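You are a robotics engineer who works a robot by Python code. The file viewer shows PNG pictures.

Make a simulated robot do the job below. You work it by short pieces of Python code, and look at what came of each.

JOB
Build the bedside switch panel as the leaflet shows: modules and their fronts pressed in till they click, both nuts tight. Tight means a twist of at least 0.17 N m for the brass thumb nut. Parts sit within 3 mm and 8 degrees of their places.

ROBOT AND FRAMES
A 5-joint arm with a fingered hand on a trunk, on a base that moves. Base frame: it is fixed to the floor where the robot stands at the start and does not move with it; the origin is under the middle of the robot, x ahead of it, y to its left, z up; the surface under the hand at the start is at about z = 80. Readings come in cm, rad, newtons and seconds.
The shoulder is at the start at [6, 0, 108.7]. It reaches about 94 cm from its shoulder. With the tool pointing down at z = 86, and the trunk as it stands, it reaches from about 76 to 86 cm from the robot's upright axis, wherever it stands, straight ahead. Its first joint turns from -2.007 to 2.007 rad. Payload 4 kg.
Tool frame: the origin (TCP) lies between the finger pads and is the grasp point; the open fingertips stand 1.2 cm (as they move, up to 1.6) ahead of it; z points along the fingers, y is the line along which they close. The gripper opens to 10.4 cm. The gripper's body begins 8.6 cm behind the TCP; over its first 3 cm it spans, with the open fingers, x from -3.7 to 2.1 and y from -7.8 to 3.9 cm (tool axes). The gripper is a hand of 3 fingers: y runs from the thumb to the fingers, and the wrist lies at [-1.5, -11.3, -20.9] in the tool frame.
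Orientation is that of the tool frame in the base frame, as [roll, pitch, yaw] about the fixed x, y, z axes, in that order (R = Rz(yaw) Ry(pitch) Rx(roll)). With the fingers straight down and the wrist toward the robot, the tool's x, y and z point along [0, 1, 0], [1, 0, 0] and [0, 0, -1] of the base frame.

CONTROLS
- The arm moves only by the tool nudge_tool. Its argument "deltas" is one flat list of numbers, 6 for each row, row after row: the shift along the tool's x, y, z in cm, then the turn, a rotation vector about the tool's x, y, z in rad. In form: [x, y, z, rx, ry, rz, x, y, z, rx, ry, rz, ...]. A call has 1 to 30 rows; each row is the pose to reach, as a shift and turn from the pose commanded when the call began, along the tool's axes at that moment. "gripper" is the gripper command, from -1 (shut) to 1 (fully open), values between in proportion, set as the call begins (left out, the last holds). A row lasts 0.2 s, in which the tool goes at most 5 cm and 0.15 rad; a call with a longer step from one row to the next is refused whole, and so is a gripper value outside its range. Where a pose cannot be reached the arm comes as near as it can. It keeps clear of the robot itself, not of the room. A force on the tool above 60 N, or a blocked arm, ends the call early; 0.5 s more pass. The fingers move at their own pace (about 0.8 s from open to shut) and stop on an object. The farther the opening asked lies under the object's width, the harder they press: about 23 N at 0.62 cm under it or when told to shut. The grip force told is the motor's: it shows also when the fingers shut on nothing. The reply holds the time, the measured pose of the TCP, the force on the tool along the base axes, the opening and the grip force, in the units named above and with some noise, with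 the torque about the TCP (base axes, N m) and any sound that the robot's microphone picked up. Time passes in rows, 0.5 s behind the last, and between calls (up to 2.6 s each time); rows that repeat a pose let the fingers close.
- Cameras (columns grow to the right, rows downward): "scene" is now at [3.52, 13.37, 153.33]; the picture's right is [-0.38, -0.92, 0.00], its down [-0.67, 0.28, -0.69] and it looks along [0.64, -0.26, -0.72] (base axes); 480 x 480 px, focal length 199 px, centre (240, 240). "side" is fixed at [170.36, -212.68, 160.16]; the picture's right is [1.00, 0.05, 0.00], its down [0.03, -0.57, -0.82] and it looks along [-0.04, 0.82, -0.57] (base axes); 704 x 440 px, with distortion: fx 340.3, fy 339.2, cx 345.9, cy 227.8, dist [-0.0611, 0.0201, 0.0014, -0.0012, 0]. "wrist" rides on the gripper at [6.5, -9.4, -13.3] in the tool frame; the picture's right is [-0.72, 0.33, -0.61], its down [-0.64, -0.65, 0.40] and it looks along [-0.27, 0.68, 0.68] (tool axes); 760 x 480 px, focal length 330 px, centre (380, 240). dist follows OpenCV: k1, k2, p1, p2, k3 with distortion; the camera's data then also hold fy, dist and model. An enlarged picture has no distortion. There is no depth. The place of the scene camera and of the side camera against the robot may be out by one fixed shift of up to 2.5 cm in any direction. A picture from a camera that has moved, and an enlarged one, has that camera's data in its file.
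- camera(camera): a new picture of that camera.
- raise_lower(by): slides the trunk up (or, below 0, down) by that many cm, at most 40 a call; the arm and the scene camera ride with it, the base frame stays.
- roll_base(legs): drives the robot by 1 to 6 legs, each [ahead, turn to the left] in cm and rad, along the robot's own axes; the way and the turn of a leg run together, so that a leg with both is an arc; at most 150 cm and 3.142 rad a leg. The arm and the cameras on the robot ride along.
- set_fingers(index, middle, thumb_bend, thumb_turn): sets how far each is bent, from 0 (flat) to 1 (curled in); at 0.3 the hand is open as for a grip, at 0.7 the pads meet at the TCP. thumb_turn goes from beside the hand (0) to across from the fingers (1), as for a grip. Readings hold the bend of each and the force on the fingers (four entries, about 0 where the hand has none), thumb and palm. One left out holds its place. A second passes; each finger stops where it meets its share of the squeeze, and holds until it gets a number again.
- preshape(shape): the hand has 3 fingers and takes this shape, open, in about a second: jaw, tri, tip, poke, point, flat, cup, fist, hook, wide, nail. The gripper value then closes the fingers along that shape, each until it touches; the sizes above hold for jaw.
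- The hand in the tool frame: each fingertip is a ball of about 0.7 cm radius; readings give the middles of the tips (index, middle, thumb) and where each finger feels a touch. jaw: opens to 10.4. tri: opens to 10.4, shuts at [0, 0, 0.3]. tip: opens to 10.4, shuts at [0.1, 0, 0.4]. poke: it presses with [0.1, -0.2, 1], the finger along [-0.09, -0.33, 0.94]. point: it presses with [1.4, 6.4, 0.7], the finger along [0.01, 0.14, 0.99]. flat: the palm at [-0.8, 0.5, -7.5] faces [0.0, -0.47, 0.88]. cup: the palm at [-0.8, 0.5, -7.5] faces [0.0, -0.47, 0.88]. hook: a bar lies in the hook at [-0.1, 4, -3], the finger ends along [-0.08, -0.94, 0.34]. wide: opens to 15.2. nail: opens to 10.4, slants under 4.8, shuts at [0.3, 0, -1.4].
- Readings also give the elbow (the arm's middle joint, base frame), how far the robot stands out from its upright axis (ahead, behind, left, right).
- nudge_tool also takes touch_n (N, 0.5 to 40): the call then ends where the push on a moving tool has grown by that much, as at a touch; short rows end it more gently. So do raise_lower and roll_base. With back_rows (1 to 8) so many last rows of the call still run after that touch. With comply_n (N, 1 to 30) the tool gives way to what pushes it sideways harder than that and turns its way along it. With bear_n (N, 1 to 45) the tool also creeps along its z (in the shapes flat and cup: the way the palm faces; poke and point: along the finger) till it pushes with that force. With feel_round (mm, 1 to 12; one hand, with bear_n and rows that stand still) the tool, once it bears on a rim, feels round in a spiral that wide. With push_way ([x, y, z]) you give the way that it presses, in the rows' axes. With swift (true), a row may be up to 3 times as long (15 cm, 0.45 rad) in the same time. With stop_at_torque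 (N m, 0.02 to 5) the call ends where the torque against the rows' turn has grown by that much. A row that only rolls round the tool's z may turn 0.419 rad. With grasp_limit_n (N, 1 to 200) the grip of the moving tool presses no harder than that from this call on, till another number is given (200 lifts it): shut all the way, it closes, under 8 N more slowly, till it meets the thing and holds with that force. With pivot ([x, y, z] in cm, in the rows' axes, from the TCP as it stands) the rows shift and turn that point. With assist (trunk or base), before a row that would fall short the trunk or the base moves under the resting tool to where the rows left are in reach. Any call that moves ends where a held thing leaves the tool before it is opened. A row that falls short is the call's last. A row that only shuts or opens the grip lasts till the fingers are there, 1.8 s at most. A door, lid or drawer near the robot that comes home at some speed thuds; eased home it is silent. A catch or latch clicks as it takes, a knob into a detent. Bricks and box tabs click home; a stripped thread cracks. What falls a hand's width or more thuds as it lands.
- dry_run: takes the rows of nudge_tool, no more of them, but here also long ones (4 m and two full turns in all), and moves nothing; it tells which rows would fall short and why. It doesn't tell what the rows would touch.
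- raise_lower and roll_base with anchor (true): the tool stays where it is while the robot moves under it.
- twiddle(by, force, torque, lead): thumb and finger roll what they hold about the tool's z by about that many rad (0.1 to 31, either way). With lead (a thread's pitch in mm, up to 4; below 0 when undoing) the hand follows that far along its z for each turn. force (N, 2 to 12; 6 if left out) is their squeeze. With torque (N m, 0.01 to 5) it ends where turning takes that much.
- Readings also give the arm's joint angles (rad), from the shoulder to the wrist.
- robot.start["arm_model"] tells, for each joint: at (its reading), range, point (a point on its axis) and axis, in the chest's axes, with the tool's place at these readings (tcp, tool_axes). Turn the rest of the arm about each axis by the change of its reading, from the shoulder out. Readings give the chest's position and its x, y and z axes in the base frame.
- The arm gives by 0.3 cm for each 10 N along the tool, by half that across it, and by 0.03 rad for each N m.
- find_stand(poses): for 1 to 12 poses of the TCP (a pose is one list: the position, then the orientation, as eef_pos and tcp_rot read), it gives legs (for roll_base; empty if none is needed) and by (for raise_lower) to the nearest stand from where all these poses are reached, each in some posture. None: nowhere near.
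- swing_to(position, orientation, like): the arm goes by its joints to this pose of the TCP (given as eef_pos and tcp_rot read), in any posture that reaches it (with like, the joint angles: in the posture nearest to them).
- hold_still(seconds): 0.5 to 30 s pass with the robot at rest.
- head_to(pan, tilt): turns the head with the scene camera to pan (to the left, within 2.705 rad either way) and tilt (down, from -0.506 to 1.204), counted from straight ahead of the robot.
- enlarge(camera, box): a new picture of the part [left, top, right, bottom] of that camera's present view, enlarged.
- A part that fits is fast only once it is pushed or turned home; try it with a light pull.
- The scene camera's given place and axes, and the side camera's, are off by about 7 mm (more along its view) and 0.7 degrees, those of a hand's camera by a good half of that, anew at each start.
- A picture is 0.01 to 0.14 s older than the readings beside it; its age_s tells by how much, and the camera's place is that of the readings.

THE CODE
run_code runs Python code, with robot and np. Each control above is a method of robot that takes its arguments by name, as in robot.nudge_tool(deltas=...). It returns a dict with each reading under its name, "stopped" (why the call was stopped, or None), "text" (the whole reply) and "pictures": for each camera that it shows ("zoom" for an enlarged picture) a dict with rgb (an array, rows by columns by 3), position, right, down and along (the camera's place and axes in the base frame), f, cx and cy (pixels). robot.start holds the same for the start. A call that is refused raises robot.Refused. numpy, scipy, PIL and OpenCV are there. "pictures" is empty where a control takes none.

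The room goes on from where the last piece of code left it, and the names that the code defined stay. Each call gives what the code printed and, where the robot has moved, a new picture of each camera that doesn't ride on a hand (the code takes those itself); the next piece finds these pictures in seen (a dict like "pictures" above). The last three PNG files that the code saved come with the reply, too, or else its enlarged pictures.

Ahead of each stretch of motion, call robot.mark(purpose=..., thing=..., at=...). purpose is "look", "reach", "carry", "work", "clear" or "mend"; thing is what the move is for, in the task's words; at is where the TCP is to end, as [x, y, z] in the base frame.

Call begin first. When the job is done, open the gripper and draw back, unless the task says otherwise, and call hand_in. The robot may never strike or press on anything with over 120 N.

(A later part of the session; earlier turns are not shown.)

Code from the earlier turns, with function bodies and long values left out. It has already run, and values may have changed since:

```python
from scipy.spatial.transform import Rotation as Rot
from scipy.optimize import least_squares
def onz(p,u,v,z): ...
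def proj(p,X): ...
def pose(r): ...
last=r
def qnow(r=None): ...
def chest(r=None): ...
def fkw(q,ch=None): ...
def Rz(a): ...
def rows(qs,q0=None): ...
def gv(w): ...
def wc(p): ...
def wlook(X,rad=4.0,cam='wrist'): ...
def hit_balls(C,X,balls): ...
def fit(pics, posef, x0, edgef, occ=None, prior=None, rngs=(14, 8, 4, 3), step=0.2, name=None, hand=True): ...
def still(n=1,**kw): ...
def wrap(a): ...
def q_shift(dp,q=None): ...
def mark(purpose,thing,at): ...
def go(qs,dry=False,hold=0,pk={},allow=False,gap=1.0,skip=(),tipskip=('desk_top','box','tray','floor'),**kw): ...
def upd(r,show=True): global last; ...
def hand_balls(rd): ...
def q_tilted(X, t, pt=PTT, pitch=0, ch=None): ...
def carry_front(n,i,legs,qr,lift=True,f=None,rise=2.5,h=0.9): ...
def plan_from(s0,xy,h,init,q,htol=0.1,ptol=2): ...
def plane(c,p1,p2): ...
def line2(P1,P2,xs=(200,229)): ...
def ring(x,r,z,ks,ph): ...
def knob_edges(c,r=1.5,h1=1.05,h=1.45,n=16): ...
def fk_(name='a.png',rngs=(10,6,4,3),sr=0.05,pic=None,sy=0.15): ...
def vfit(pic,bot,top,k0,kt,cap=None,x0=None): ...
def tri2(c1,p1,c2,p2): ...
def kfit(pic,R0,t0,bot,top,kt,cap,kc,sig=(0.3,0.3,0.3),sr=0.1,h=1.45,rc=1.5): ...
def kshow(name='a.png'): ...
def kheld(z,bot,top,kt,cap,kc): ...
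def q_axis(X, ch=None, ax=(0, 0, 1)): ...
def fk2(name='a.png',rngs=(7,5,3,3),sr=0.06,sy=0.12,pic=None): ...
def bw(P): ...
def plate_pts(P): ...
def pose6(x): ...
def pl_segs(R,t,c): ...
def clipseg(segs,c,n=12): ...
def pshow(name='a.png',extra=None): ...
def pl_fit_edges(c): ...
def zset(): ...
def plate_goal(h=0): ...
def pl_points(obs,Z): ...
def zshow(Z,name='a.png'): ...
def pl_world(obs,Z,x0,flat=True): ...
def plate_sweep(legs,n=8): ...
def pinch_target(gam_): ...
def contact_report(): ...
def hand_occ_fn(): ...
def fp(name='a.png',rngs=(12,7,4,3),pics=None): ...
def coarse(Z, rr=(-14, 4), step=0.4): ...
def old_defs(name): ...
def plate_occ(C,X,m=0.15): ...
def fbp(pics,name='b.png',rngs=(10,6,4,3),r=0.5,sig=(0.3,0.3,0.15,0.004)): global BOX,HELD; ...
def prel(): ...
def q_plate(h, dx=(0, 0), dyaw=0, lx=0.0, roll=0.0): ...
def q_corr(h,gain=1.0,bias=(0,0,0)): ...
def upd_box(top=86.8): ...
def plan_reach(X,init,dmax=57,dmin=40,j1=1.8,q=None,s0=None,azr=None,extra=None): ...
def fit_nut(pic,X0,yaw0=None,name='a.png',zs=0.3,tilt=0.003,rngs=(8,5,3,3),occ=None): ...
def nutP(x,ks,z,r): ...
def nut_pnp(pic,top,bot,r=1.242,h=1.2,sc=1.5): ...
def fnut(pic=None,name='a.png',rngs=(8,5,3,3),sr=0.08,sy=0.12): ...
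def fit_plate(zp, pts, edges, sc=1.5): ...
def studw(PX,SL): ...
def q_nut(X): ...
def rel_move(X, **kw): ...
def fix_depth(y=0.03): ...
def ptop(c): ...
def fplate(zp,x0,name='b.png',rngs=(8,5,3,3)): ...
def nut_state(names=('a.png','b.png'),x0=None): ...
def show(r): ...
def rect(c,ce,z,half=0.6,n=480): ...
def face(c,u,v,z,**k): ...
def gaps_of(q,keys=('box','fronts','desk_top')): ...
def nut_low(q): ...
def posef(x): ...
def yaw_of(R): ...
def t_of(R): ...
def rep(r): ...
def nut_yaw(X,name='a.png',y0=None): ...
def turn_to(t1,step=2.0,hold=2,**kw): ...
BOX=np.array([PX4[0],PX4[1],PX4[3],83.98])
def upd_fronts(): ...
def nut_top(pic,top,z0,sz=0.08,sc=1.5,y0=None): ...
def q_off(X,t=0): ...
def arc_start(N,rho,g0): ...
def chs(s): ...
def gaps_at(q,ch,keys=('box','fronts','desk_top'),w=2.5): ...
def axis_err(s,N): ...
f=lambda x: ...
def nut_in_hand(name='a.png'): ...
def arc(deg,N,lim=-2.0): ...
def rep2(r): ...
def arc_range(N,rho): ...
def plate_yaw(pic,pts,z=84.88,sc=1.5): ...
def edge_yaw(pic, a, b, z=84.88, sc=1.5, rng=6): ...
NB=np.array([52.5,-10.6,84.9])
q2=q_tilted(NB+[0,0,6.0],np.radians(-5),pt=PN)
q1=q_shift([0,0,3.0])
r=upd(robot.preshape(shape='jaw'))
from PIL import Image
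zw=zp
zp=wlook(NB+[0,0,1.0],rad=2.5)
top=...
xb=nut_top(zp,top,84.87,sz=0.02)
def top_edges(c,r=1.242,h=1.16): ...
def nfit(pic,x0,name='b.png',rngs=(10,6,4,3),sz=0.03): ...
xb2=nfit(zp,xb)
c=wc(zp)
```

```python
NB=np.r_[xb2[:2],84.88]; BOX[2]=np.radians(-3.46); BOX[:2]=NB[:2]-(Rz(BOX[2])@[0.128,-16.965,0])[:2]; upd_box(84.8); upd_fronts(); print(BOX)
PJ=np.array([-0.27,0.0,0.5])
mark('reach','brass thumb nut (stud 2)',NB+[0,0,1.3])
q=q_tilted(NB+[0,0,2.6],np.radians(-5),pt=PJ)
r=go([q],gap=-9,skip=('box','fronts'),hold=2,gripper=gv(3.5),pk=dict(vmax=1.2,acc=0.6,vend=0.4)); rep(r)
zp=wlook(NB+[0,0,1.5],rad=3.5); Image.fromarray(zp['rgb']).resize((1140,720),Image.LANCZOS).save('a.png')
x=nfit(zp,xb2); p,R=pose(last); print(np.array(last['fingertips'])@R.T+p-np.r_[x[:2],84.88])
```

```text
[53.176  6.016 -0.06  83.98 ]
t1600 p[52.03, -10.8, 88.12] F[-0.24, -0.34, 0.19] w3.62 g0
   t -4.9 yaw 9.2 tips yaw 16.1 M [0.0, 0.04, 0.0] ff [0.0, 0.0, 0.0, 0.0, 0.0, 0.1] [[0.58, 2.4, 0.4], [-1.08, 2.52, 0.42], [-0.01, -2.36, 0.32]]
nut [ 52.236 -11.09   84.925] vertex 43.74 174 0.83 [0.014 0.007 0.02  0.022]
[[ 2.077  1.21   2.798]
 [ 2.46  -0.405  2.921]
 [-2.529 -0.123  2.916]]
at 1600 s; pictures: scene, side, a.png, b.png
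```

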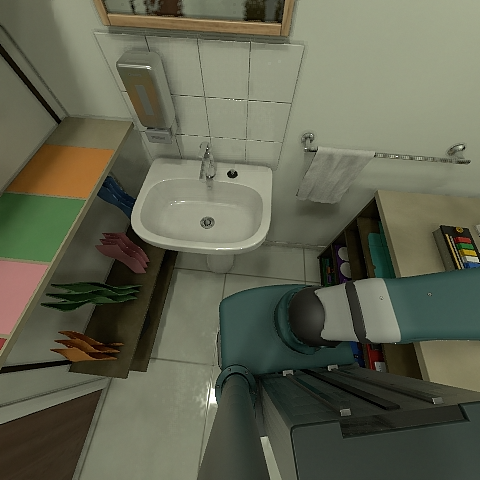

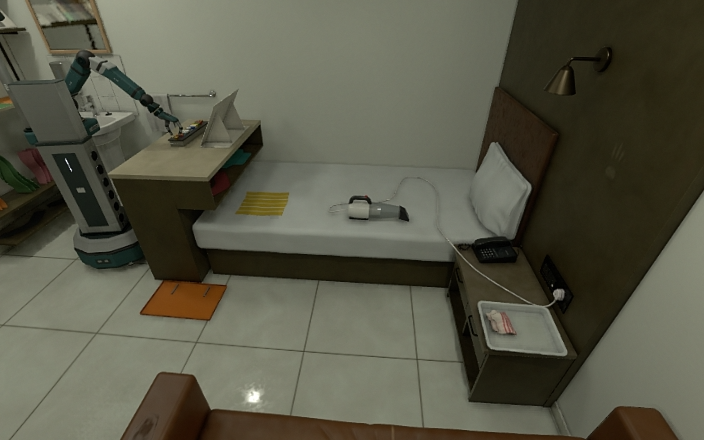

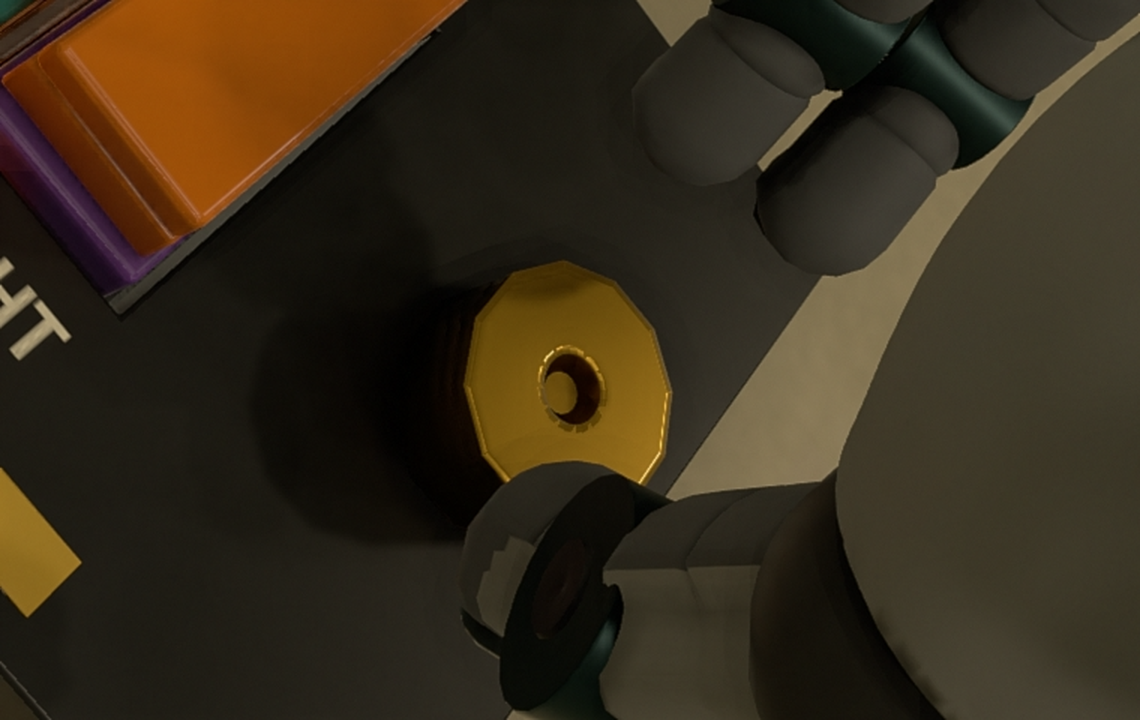

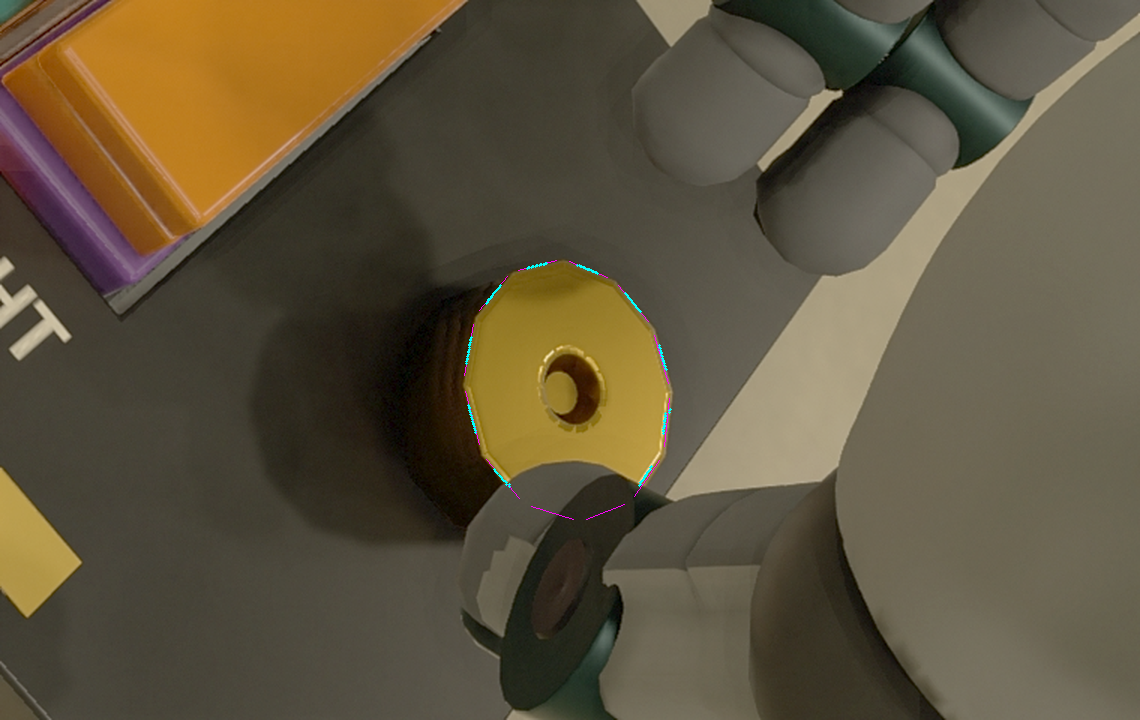

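```python
def tipsw(r=None):
    r=r or last; p,R=pose(r); return np.array(r['fingertips'])@R.T+p
d=np.array([0.10,0.0,-1.97]); S=[0.3,0.55,0.75,0.87,0.95,1.0,1.0]
r=upd(robot.nudge_tool(deltas=rows([q_shift(d*s) for s in S]),touch_n=2)); rep2(r); print(tipsw()-np.r_[x[:2],84.88])
zp=wlook(NB+[0,0,1.0],rad=3.5); Image.fromarray(zp['rgb']).resize((1140,720),Image.LANCZOS).save('a.png')
```

```text
t1602 p[52.22, -10.74, 86.13] F[-0.4, 0.9, -0.4] w3.64 g0
   F [-0.4, 0.9, -0.4] mean None M [-0.01, 0.03, 0.04] ff [0.1, 0.0, 0.0, 0.0, 0.0, 0.0] [[0.58, 2.44, 0.44], [-1.08, 2.52, 0.42], [-0.04, -2.47, 0.29]] None
[[ 2.307  1.273  0.768]
 [ 2.65  -0.345  0.931]
 [-2.444 -0.108  0.958]]
at 1602 s; pictures: scene, side, a.png
```

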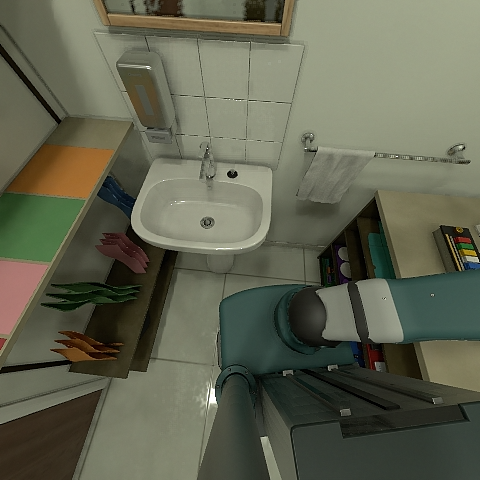

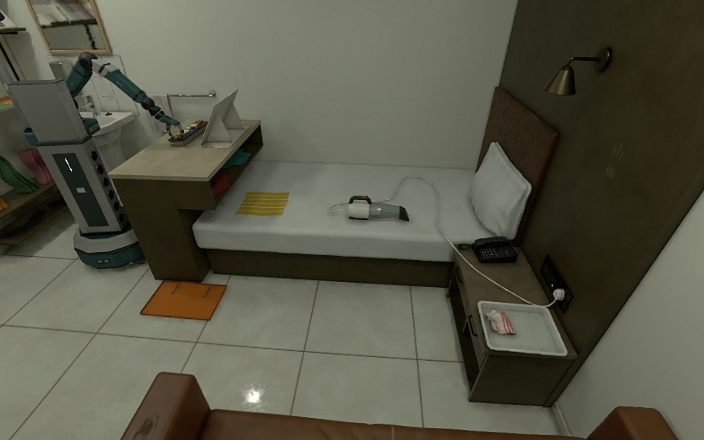

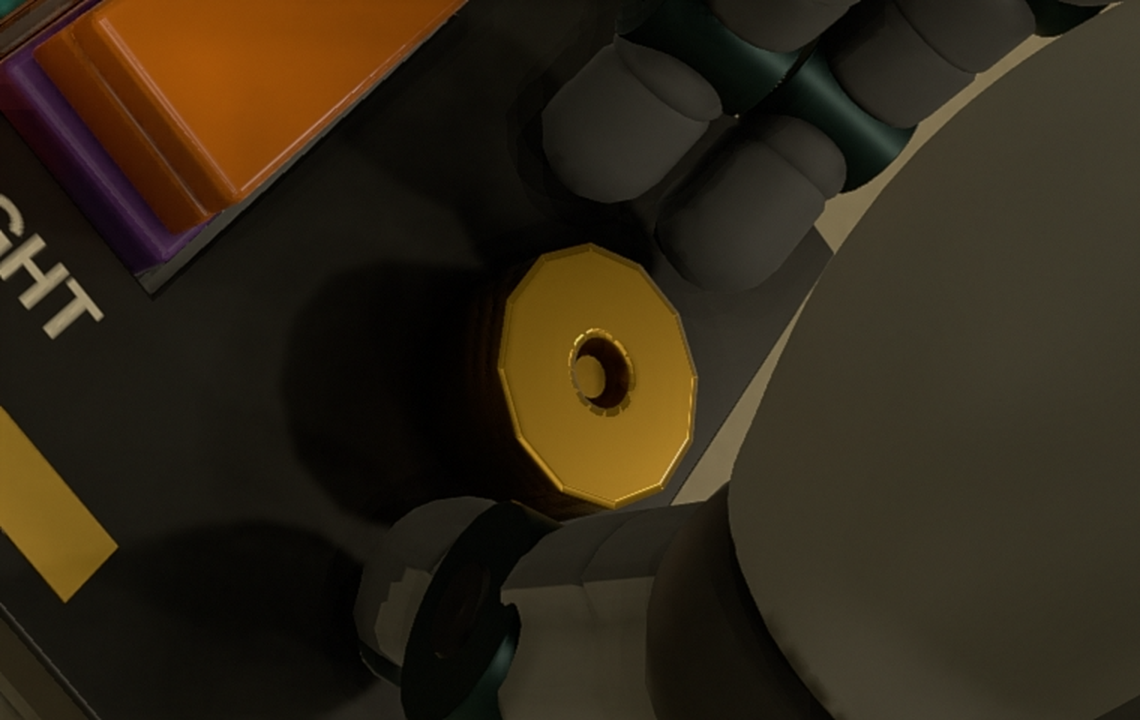

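```python
p,R=fkw(qnow()); PF=np.array([-0.25,1.7,0.43]); X=p+R@PF+[0,0,-0.02]
q=q_tilted(X,np.radians(-5),pt=PF,pitch=np.radians(-1.8)); q0=qnow()
r=upd(robot.nudge_tool(deltas=rows([q0+(q-q0)*s for s in(0.5,1,1)]),touch_n=2)); rep2(r); print(tipsw()-np.r_[x[:2],84.88])
if not r['stopped'] and max(r['finger forces'])<1:
    mark('work','brass thumb nut (stud 2)',pose(r)[0])
    r=still(3,gripper=-1,grasp_limit_n=16); rep2(r); print(tipsw()-np.r_[x[:2],84.88])
zp=wlook(NB+[0,0,1.0],rad=3.5); Image.fromarray(zp['rgb']).resize((1140,720),Image.LANCZOS).save('a.png')
```

```text
t1603 p[52.26, -10.66, 86.1] F[0.0, -0.6, 0.4] w3.66 g0 touch: [None, None, [0.43, -2.87, 1.25]]
   F [0.0, -0.6, 0.4] mean None M [0.01, -0.01, 0.01] ff [0.0, 0.0, 0.1, 0.0, 0.8, 0.0] [[0.58, 2.44, 0.44], [-1.08, 2.52, 0.42], [-0.04, -2.47, 0.29]] [None, None, [0.43, -2.87, 1.25]]
[[ 2.355  1.36   0.789]
 [ 2.698 -0.257  0.962]
 [-2.395 -0.036  0.874]]
t1605 p[52.23, -10.62, 86.08] F[-0.02, 0.91, 0.85] w1.91 g11 touch: [[0.33, 1.1, 0.34], [-0.84, 1.17, 0.22], [-0.11, -1.22, 0.36]]
   F [0.0, 1.5, 0.0] mean [-0.02, 0.91, 0.85] M [0.0, 0.01, -0.02] ff [6.5, 3.9, 0.0, 0.0, 9.5, 0.0] [[0.61, 1.48, 0.43], [-1.07, 1.49, 0.4], [0.06, -1.54, 0.42]] [[0.33, 1.1, 0.34], [-0.84, 1.17, 0.22], [-0.11, -1.22, 0.36]]
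[[ 1.373  1.274  0.753]
 [ 1.65  -0.373  0.935]
 [-1.519  0.243  0.739]]
at 1605 s; pictures: scene, side, a.png
```

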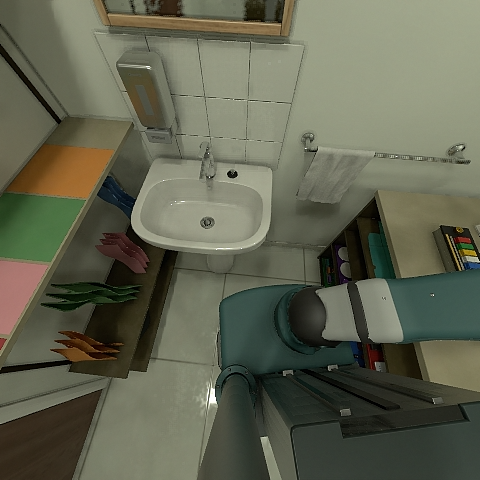

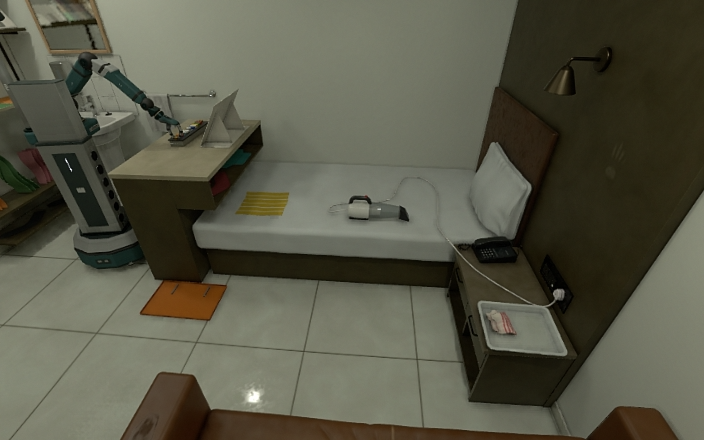

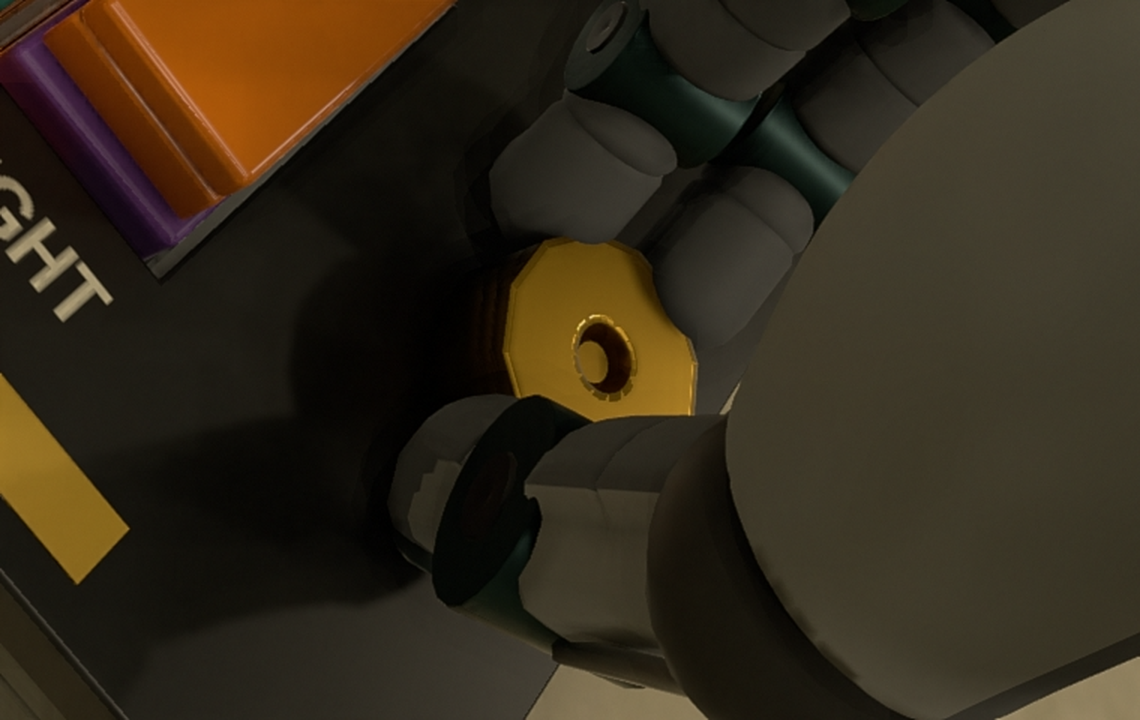

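```python
PV=np.array([-0.25,0.0,0.42])
r=turn_to(3,step=1.5,hold=2,stop_at_torque=0.26); rep2(r); print(r['grasp_force'],tipsw()-np.r_[x[:2],84.88])
zp=wlook(NB+[0,0,1.0],rad=3.5); Image.fromarray(zp['rgb']).resize((1140,720),Image.LANCZOS).save('a.png')
```

```text
t1607 p[52.19, -10.6, 85.98] F[-0.86, 3.97, -0.07] w2.04 g16 touch: [[0.42, 0.93, 0.31], [-0.93, 1.2, 0.27], [-0.22, -1.11, 0.2]]
   t 3.0 yaw -1.9 tips yaw 11.1 M [-0.03, 0.0, 0.09] ff [8.1, 5.0, 0.0, 0.0, 11.4, 0.1] [[0.63, 1.4, 0.29], [-1.12, 1.55, 0.3], [-0.04, -1.5, 0.26]]
   F [-1.3, 4.0, -0.4] mean [-0.86, 3.97, -0.07] M [-0.03, 0.0, 0.09] ff [8.1, 5.0, 0.0, 0.0, 11.4, 0.1] [[0.63, 1.4, 0.29], [-1.12, 1.55, 0.3], [-0.04, -1.5, 0.26]] [[0.42, 0.93, 0.31], [-0.93, 1.2, 0.27], [-0.22, -1.11, 0.2]]
16.0 [[ 1.382  1.087  0.887]
 [ 1.476 -0.664  0.791]
 [-1.537  0.514  0.791]]
at 1607 s; pictures: scene, side, a.png
```

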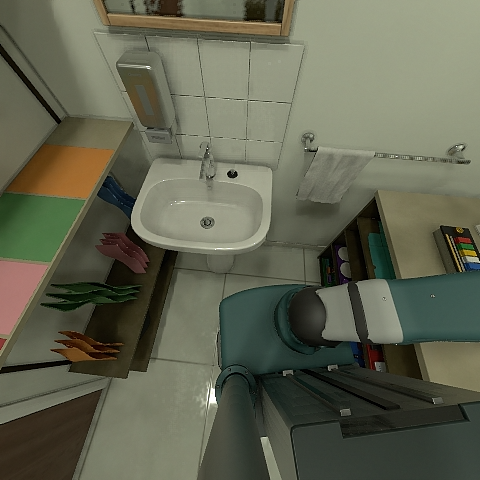

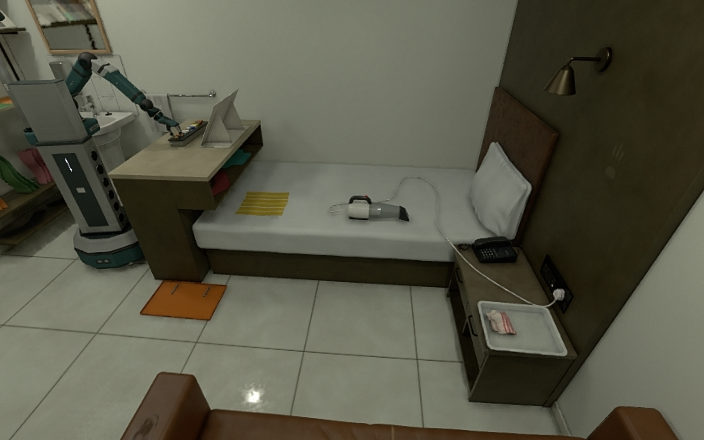

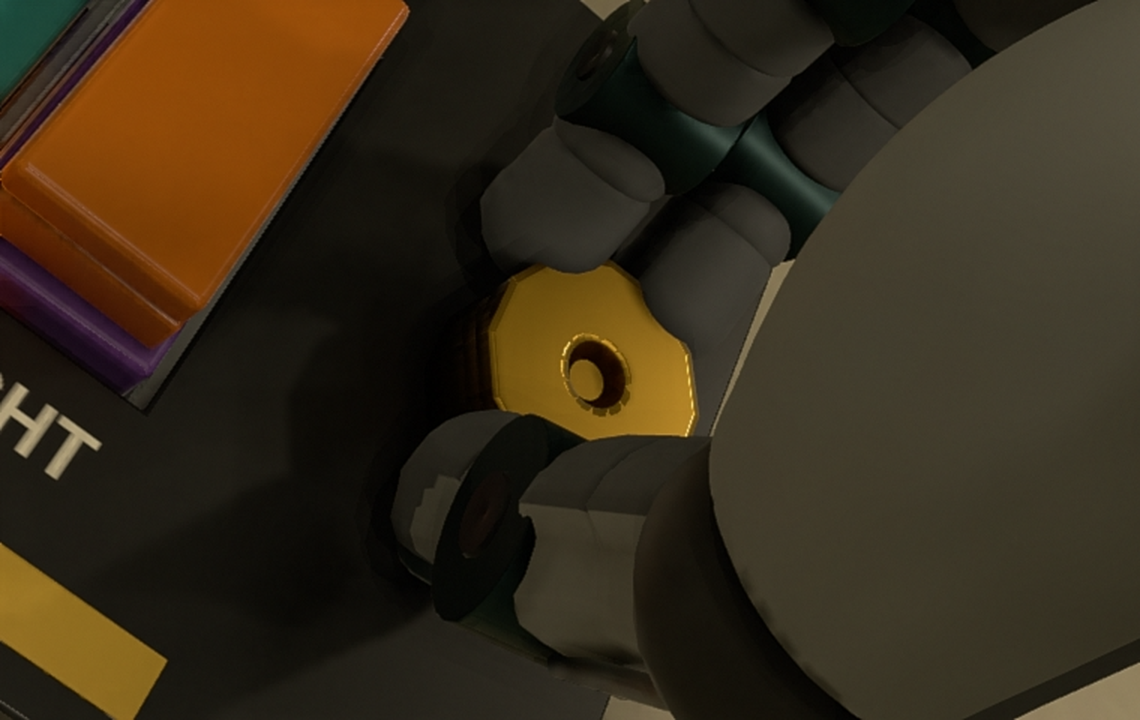

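```python
xn=nfit(zp,np.r_[x[:3]+[0,0.15,0],np.radians(38)],rngs=(16,10,6,4,3))
print(edge_yaw(zp,(711,432),(755,310)), edge_yaw(zp,(5,550),(160,657)))
```

```text
nut [ 52.209 -10.99   84.901] vertex 34.53 126 0.87 [0.017 0.011 0.024 0.022]
-3.6624259092757114 -3.607459644986136
at 1607 s; pictures: b.png
```

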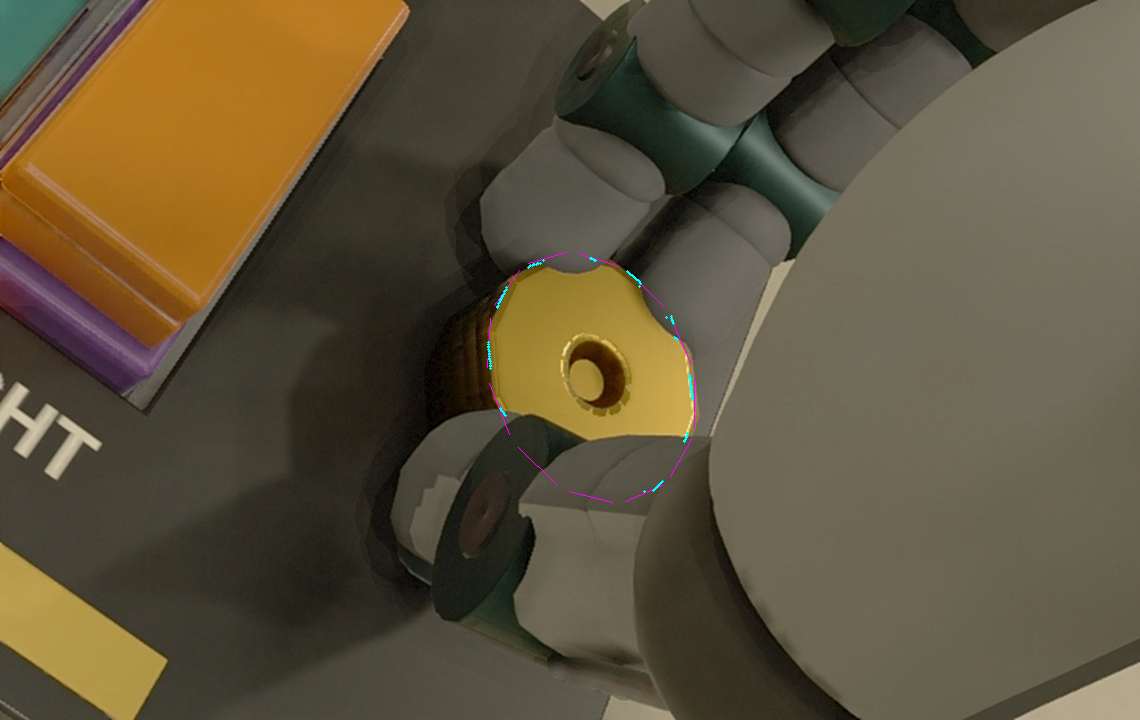

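```python
def turn3(t1,step=1.5,hold=2,dp=(0,0,0),**kw):
    t0=t_of(fkw(qnow())[1]); n=max(1,int(np.ceil(abs(t1-t0)/step))); ch=chest(); q0=qnow(); p,R=fkw(q0,ch); X=p+R@PV; pit=-np.arcsin(R[2,1])
    path=[q_tilted(X+np.array(dp)*s,np.radians(t0+(t1-t0)*s),pt=PV,pitch=pit,ch=ch) for s in np.linspace(0,1,n+1)[1:]]; path+=[path[-1]]*hold
    t=robot.dry_run(deltas=rows(path)); assert 'every row is in reach' in t['text'],t['text']
    r=upd(robot.nudge_tool(deltas=rows(path),**kw)); rep(r); return r
r=turn3(7.5,dp=(0,0.06,0.03),stop_at_torque=0.2); print(r['grasp_force'],tipsw()-np.r_[xn[:2],84.88])
zp=wlook(NB+[0,0,1.0],rad=3.5); xn=nfit(zp,np.r_[xn[:3],np.radians(29.5)],rngs=(16,10,6,4,3))
```

```text
t1608 p[52.22, -10.55, 86.03] F[0.32, 3.45, 0.13] w2.03 g16 touch: [[0.31, 0.93, 0.27], [-0.97, 1.18, 0.31], [-0.28, -1.02, 0.2]]
   t 7.1 yaw -7.5 tips yaw 6.3 M [-0.02, -0.03, 0.1] ff [7.7, 6.1, 0.0, 0.1, 10.3, 0.1] [[0.55, 1.3, 0.26], [-1.0, 1.68, 0.3], [-0.13, -1.51, 0.14]]
16.2 [[ 1.38   0.843  0.993]
 [ 1.562 -0.728  0.771]
 [-1.496  0.526  0.957]]
nut [ 52.146 -11.019  84.902] vertex 29.13 140 0.66 [0.015 0.01  0.021 0.034]
at 1608 s; pictures: scene, side, b.png
```

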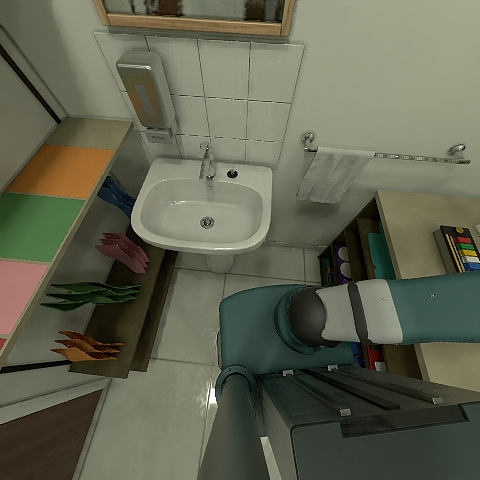

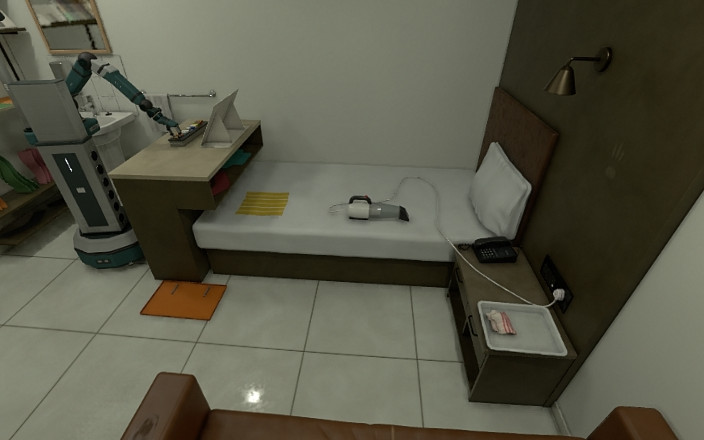

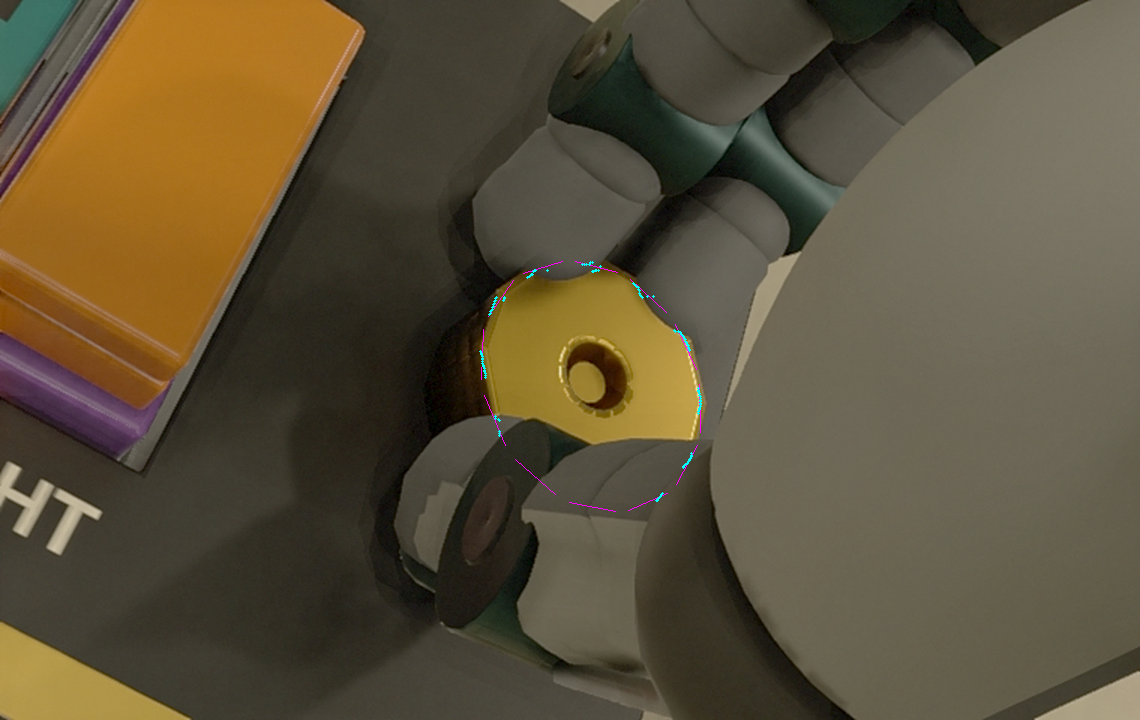

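```python
zq=wlook(np.r_[xn[:2],86.0],rad=1.6); im=np.clip(zq['rgb'].astype(float)*2.0,0,255).astype(np.uint8); Image.fromarray(im).resize((1140,720),Image.LANCZOS).save('a.png')
print(edge_yaw(zp,(716,420),(750,312)), edge_yaw(zp,(5,626),(180,712)))
```

```text
-3.497987673248531 -3.4063973540928743
at 1608 s; pictures: a.png
```

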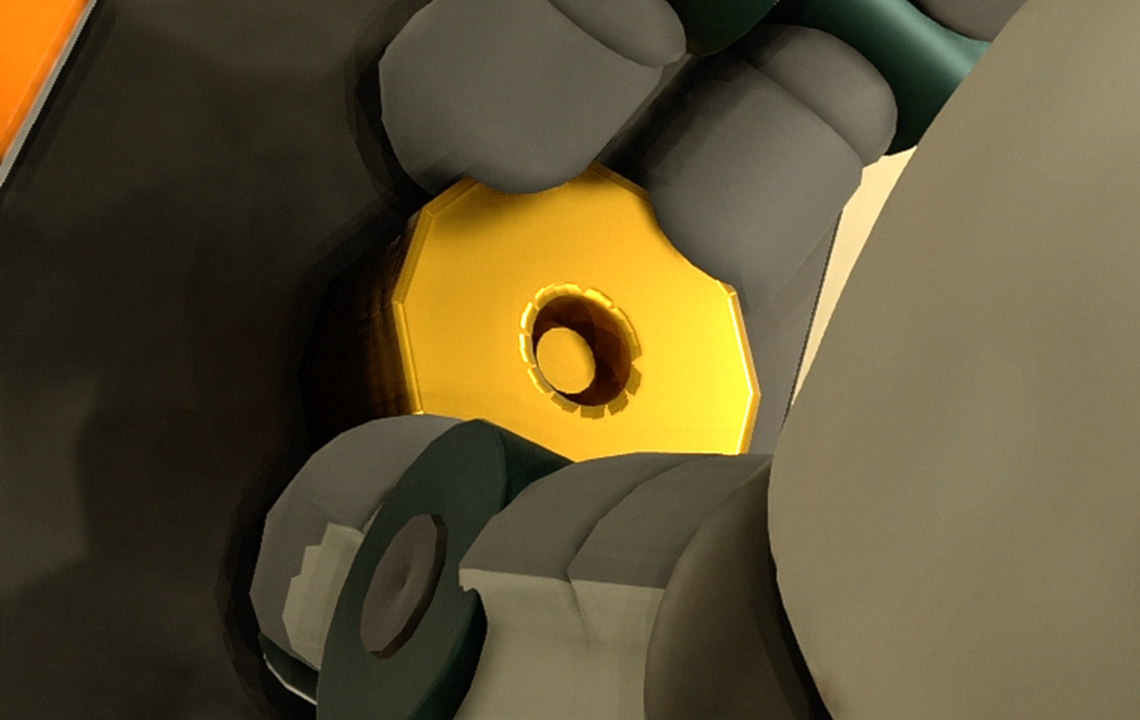

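```python
top={0:(594,162),2:(735,286),3:(761,397),8:(411,414),9:(392,303),10:(422,207)}
xq=nut_top(zq,top,84.88,sz=0.05)
c=wc(zq); ks=list(top); U=np.array(list(top.values()))/1.5
def f(x):
    P=nutP(np.r_[0,0,0,x[3]],ks,1.16,1.242)@Rot.from_rotvec([x[4],x[5],0]).as_matrix().T+x[:3]; return np.r_[(proj(c,P)-U).ravel(),(x[2]-84.9)/0.1]
s=least_squares(f,np.r_[xq,0,0]); print(s.x[:3].round(2),np.degrees(s.x[3:]).round(1),np.abs(s.fun).mean())
```

```text
nut [ 52.179 -10.991  84.925] vertex 0 at 13.8 res 1.65
[ 52.33 -11.09  84.77] [13.6 -0.9 -1.6] 1.5400831465540534
at 1608 s; pictures: none, as the robot has not moved
```

```python
for i in range(5):
    r=upd(robot.hold_still(seconds=0.5),show=False); print(r['clock'],r['moment'],r.get('mean force'),r['finger forces'],r['fingertips'])
print(r['text'])
```

```text
1608.8 [-0.06, 0.0, 0.07] [1.35, 2.91, -0.21] [7.2, 5.9, 0.0, 0.1, 9.9, 0.0] [[0.55, 1.3, 0.26], [-1.08, 1.57, 0.35], [-0.04, -1.51, 0.18]]
1609.3 [-0.05, -0.03, 0.09] [0.9, 2.79, 0.17] [7.2, 5.9, 0.0, 0.0, 9.9, 0.1] [[0.55, 1.3, 0.26], [-1.08, 1.57, 0.35], [-0.04, -1.51, 0.18]]
1609.8 [-0.02, 0.01, 0.1] [1.06, 2.79, 0.15] [7.2, 5.9, 0.0, 0.1, 9.9, 0.0] [[0.55, 1.3, 0.26], [-1.08, 1.57, 0.35], [-0.04, -1.51, 0.18]]
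1610.3 [-0.05, 0.01, 0.14] [0.91, 2.73, -0.07] [7.2, 6.0, 0.0, 0.0, 9.9, 0.0] [[0.55, 1.3, 0.26], [-1.08, 1.57, 0.35], [-0.04, -1.51, 0.18]]
1610.9 [-0.03, -0.06, 0.07] [0.58, 2.44, 0.05] [7.2, 5.9, 0.0, 0.0, 9.9, 0.1] [[0.55, 1.3, 0.26], [-1.08, 1.57, 0.35], [-0.04, -1.51, 0.18]]
clock: 1610.9
eef_pos: [52.27, -10.59, 86.04]
tcp_rot: [3.116, -0.124, 1.443]
contact_force: [0.6, 2.8, 0.0]
mean force: [0.58, 2.44, 0.05]
moment: [-0.03, -0.06, 0.07]
width: 1.99
grasp_force: 16.4
shape: jaw
bend: [0.66, 0.64, 0.63, 1.0]
finger forces: [7.2, 5.9, 0.0, 0.0, 9.9, 0.1]
fingertips: [[0.55, 1.3, 0.26], [-1.08, 1.57, 0.35], [-0.04, -1.51, 0.18]]
touch: [[0.3, 0.91, 0.31], [-0.84, 1.2, 0.23], [-0.14, -0.98, 0.23]]
joint angles: [1.709, 0.677, 0.0, 1.773, 0.0, 0.009, 0.201]
elbow: [14.73, -13.7, 131.04]
trunk travel left (down, up): [-58.5, 40.5]
robot x, y, heading: [-8.54, -20.69, 1.736]
stands out: [28.6, 28.6, 32.6, 66.9]
chest position: [-8.56, -20.47, 107.28]
chest axes: [[-0.1657, 0.9862, -0.0002], [-0.9862, -0.1657, 0.0004], [0.0003, 0.0003, 1.0]]
head pan, tilt: [-0.098, 1.101]
stops so far: 2
at 1611 s; pictures: scene, side
```

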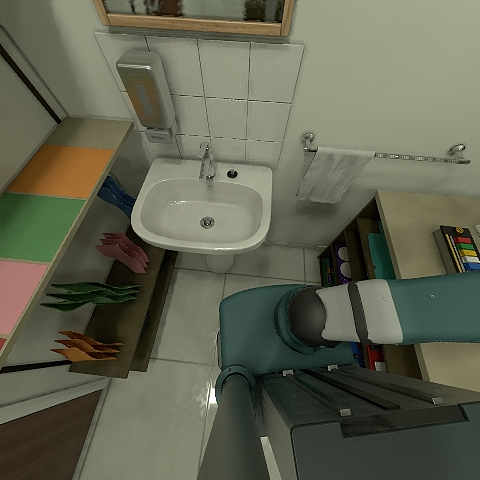

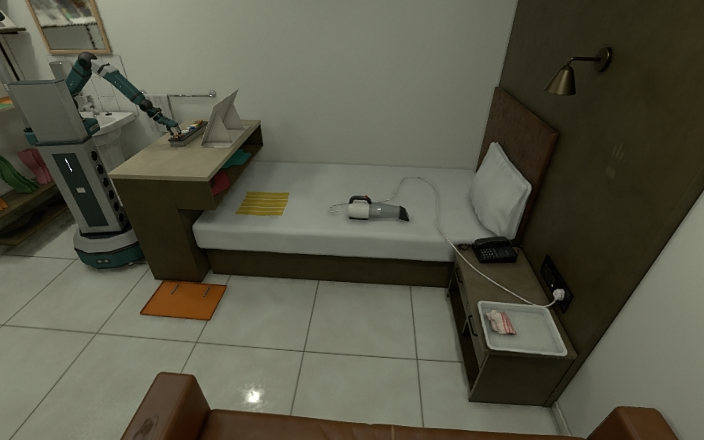

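```python
NBc=np.array([52.2,-11.0,84.88])
def q_yaw(X,alpha,pt,pitch=0):
    ts=np.radians([-10,0,10]); ys=[yaw_of(fkw(q_tilted(X,t,pt=pt,pitch=pitch))[1]) for t in ts]
    t=np.polyval(np.polyfit(ys,ts,2),alpha); return q_tilted(X,t,pt=pt,pitch=pitch)
PV=np.array([-0.12,0.0,0.40])
p,R=fkw(qnow()); print('fk vs reading',(p-pose(last)[0]).round(2),yaw_of(R),yaw_of(pose(last)[1]))
q=q_yaw(NBc+[0,0,0.86],-1.0,PV,np.radians(-1.0)); p1,R1=fkw(q); print(p1,t_of(R1),yaw_of(R1))
print(np.array([[0.58,2.1,0.44],[-1.08,2.15,0.42],[-0.04,-2.1,0.3]])@R1.T+p1-NBc)
q0=qnow(); mark('reach','brass thumb nut (stud 2)',p1)
r=upd(robot.nudge_tool(deltas=rows([q0,q0]+[q0+(q-q0)*s for s in(0.3,0.7,1,1)]),gripper=gv(3.0))); rep(r)
zp=wlook(NBc+[0,0,1.0],rad=2.2); xn=nfit(zp,np.r_[NBc,np.radians(43.8)],rngs=(16,10,6,4,3)); print(tipsw()-np.r_[xn[:2],84.88])
```

```text
fk vs reading [ 0. -0.  0.] -7.563123433970383 -7.503591086638874
[ 52.195 -10.895  86.144] 2.1606747371599293 -1.0621146039199172
[[ 2.113  0.662  0.883]
 [ 2.133 -0.998  0.841]
 [-2.1    0.115  0.926]]
t1613 p[52.27, -11.02, 86.22] F[0.5, -0.4, 0.1] w2.79 g0
   t 2.3 yaw -1.3 tips yaw 5.8 M [0.02, -0.02, -0.02] ff [0.0, 0.0, 0.0, 0.0, 0.1, 0.0] [[0.59, 2.21, 0.43], [-1.08, 2.21, 0.47], [0.04, -2.24, 0.3]]
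nut [ 52.294 -10.991  85.062] vertex 43.80 208 0.92 [0.006 0.004 0.009 0.01 ]
[[ 2.206  0.525  0.973]
 [ 2.169 -1.141  0.866]
 [-2.257  0.075  1.003]]
at 1613 s; pictures: scene, side, b.png
```

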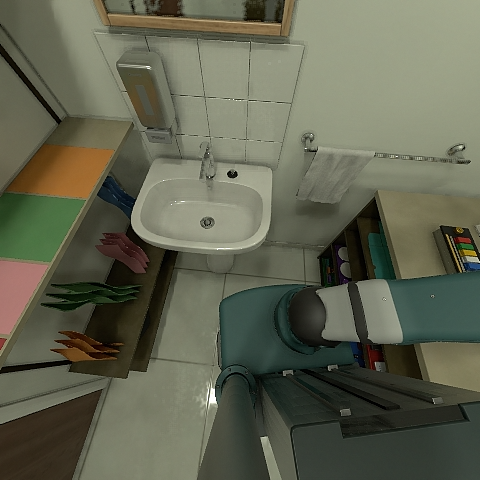

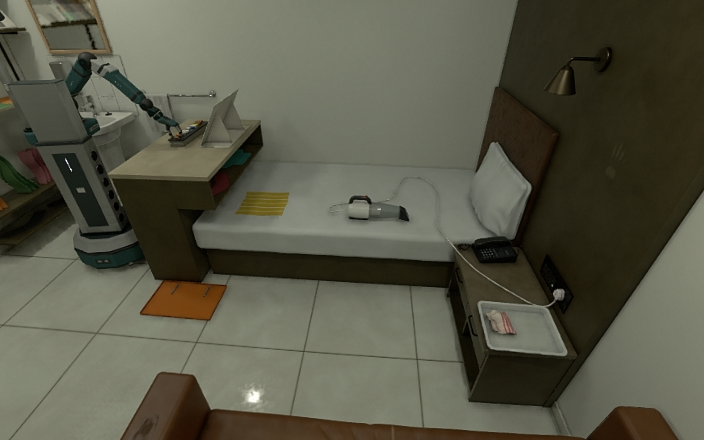

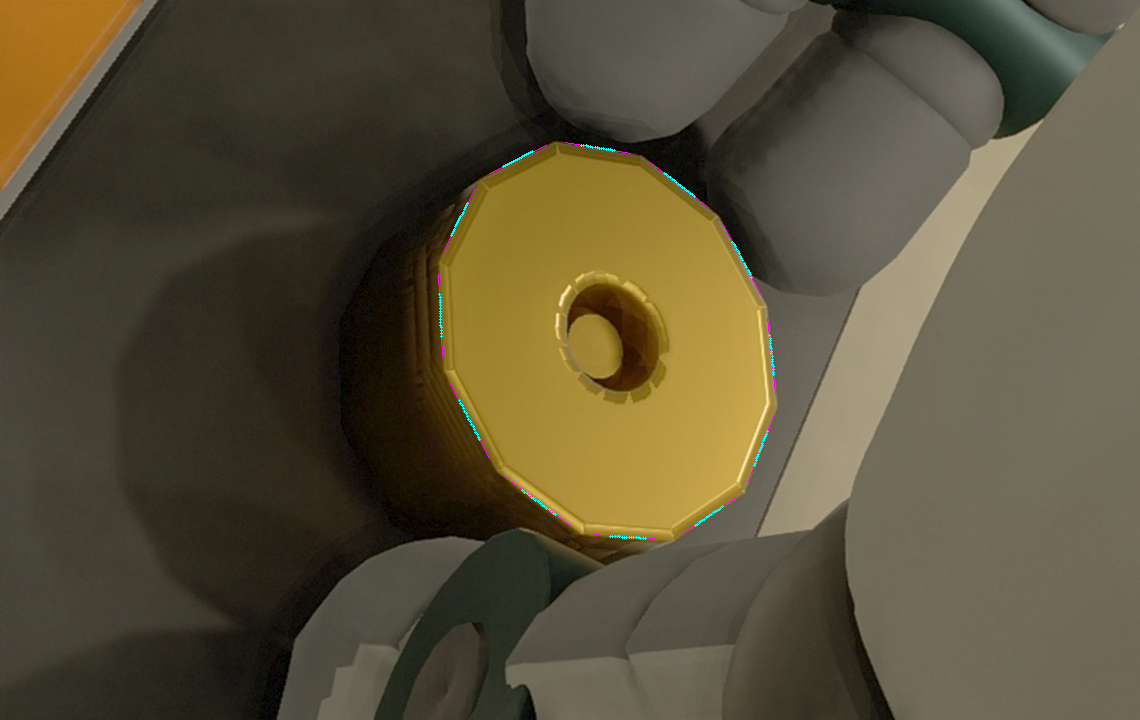

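```python
q=q_shift([0.04,0.06,-0.10]); mark('work','brass thumb nut (stud 2)',fkw(q)[0])
r=upd(robot.nudge_tool(deltas=rows([q]*8),gripper=-1,grasp_limit_n=200)); rep(r); print(r['grasp_force'])
T=tipsw()-np.r_[52.34,-11.03,84.88]; print(T,np.degrees(np.arctan2(T[:,1],T[:,0])).round(1),((np.degrees(np.arctan2(T[:,1],T[:,0]))-13.8)%30).round(1))
```

```text
t1615 p[52.17, -10.87, 85.99] F[-0.25, 1.0, 0.33] w1.62 g16 touch: [[0.44, 1.08, 0.39], [-0.84, 1.15, 0.44], [-0.09, -1.06, 0.23]]
   t 2.4 yaw -1.3 tips yaw 9.8 M [-0.01, -0.02, -0.03] ff [8.8, 5.0, 0.0, 0.0, 13.8, 0.1] [[0.57, 1.49, 0.48], [-1.11, 1.57, 0.45], [-0.02, -1.54, 0.25]]
16.0
[[ 1.341  0.714  0.681]
 [ 1.382 -0.967  0.641]
 [-1.705  0.187  0.832]] [ 28.  -35.  173.8] [14.2 11.2 10. ]
at 1615 s; pictures: scene, side
```

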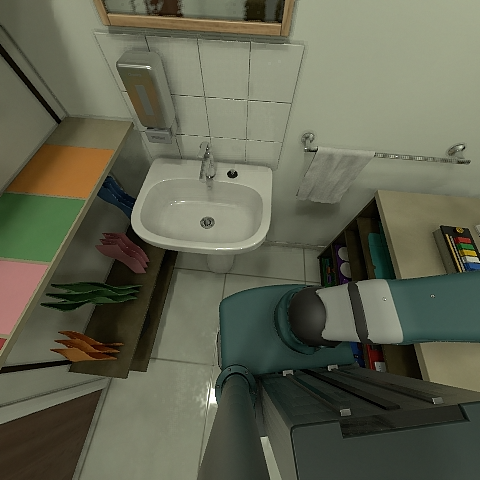

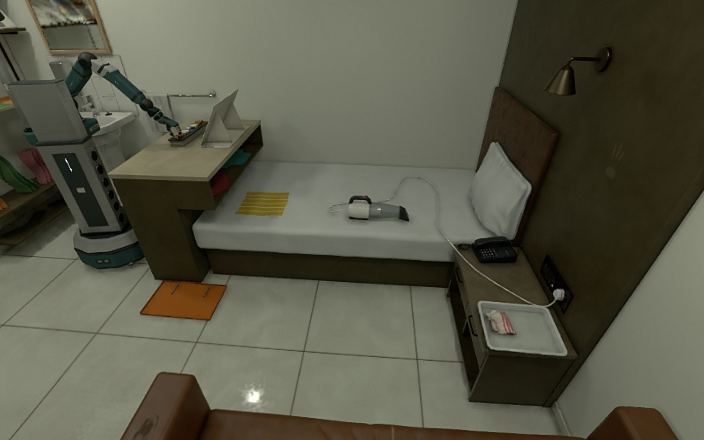

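```python
def phases(c,v):
    T=tipsw()-np.r_[c[:2],84.88]; a=np.degrees(np.arctan2(T[:,1],T[:,0])); print('   heights',T[:,2].round(2),'radii',np.hypot(T[:,0],T[:,1]).round(2),'phase',((a-v)%30).round(1))
cB=np.array([52.22,-11.0])
r=still(5); rep(r); phases(cB,13.8)
if r['grasp_force']>19 and min(r['finger forces'][i] for i in(0,1,4))>3:
    r=turn3(7.5,step=1.3,hold=1,dp=(0,0,0.04)); print(r['grasp_force']); phases(cB,13.8)
    for i in range(2):
        r=upd(robot.hold_still(seconds=0.5),show=False); print(r['moment'],r.get('mean force'),r['finger forces'])
zq=wlook(np.r_[cB,86.0],rad=1.6); im=np.clip(zq['rgb'].astype(float)*2.0,0,255).astype(np.uint8); Image.fromarray(im).resize((1140,720),Image.LANCZOS).save('a.png')
```

```text
t1616 p[52.17, -10.84, 85.98] F[-0.94, 2.23, -0.01] w1.58 g23 touch: [[0.41, 1.07, 0.32], [-0.99, 1.15, 0.46], [-0.1, -0.93, 0.3]]
   t 2.4 yaw -1.3 tips yaw 10.3 M [0.02, 0.0, 0.02] ff [13.5, 7.5, 0.1, 0.0, 20.7, 0.1] [[0.61, 1.52, 0.32], [-1.07, 1.48, 0.41], [-0.02, -1.54, 0.25]]
   heights [0.83 0.67 0.82] radii [1.67 1.69 1.6 ] phase [12.8 12.9  9.5]
t1617 p[52.22, -10.92, 86.14] F[-0.9, 4.7, -0.2] w1.60 g23 touch: [[0.47, 1.18, 0.3], [-1.2, 1.15, 0.59], [-0.42, -1.06, 0.31]]
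   t 7.2 yaw -8.0 tips yaw 6.4 M [-0.08, -0.04, 0.06] ff [11.3, 13.5, 0.0, 0.0, 20.8, 0.1] [[0.61, 1.52, 0.32], [-1.14, 1.52, 0.36], [-0.16, -1.48, 0.25]]
23.2
   heights [1.05 0.79 0.96] radii [1.68 1.82 1.49] phase [ 3.7  4.6 10. ]
[-0.09, -0.02, 0.05] [-1.17, 5.12, 0.27] [11.4, 13.3, 0.0, 0.0, 20.7, 0.0]
[-0.14, -0.05, 0.07] [-1.02, 4.43, -0.28] [11.3, 13.4, 0.1, 0.0, 20.6, 0.1]
at 1618 s; pictures: scene, side, a.png
```

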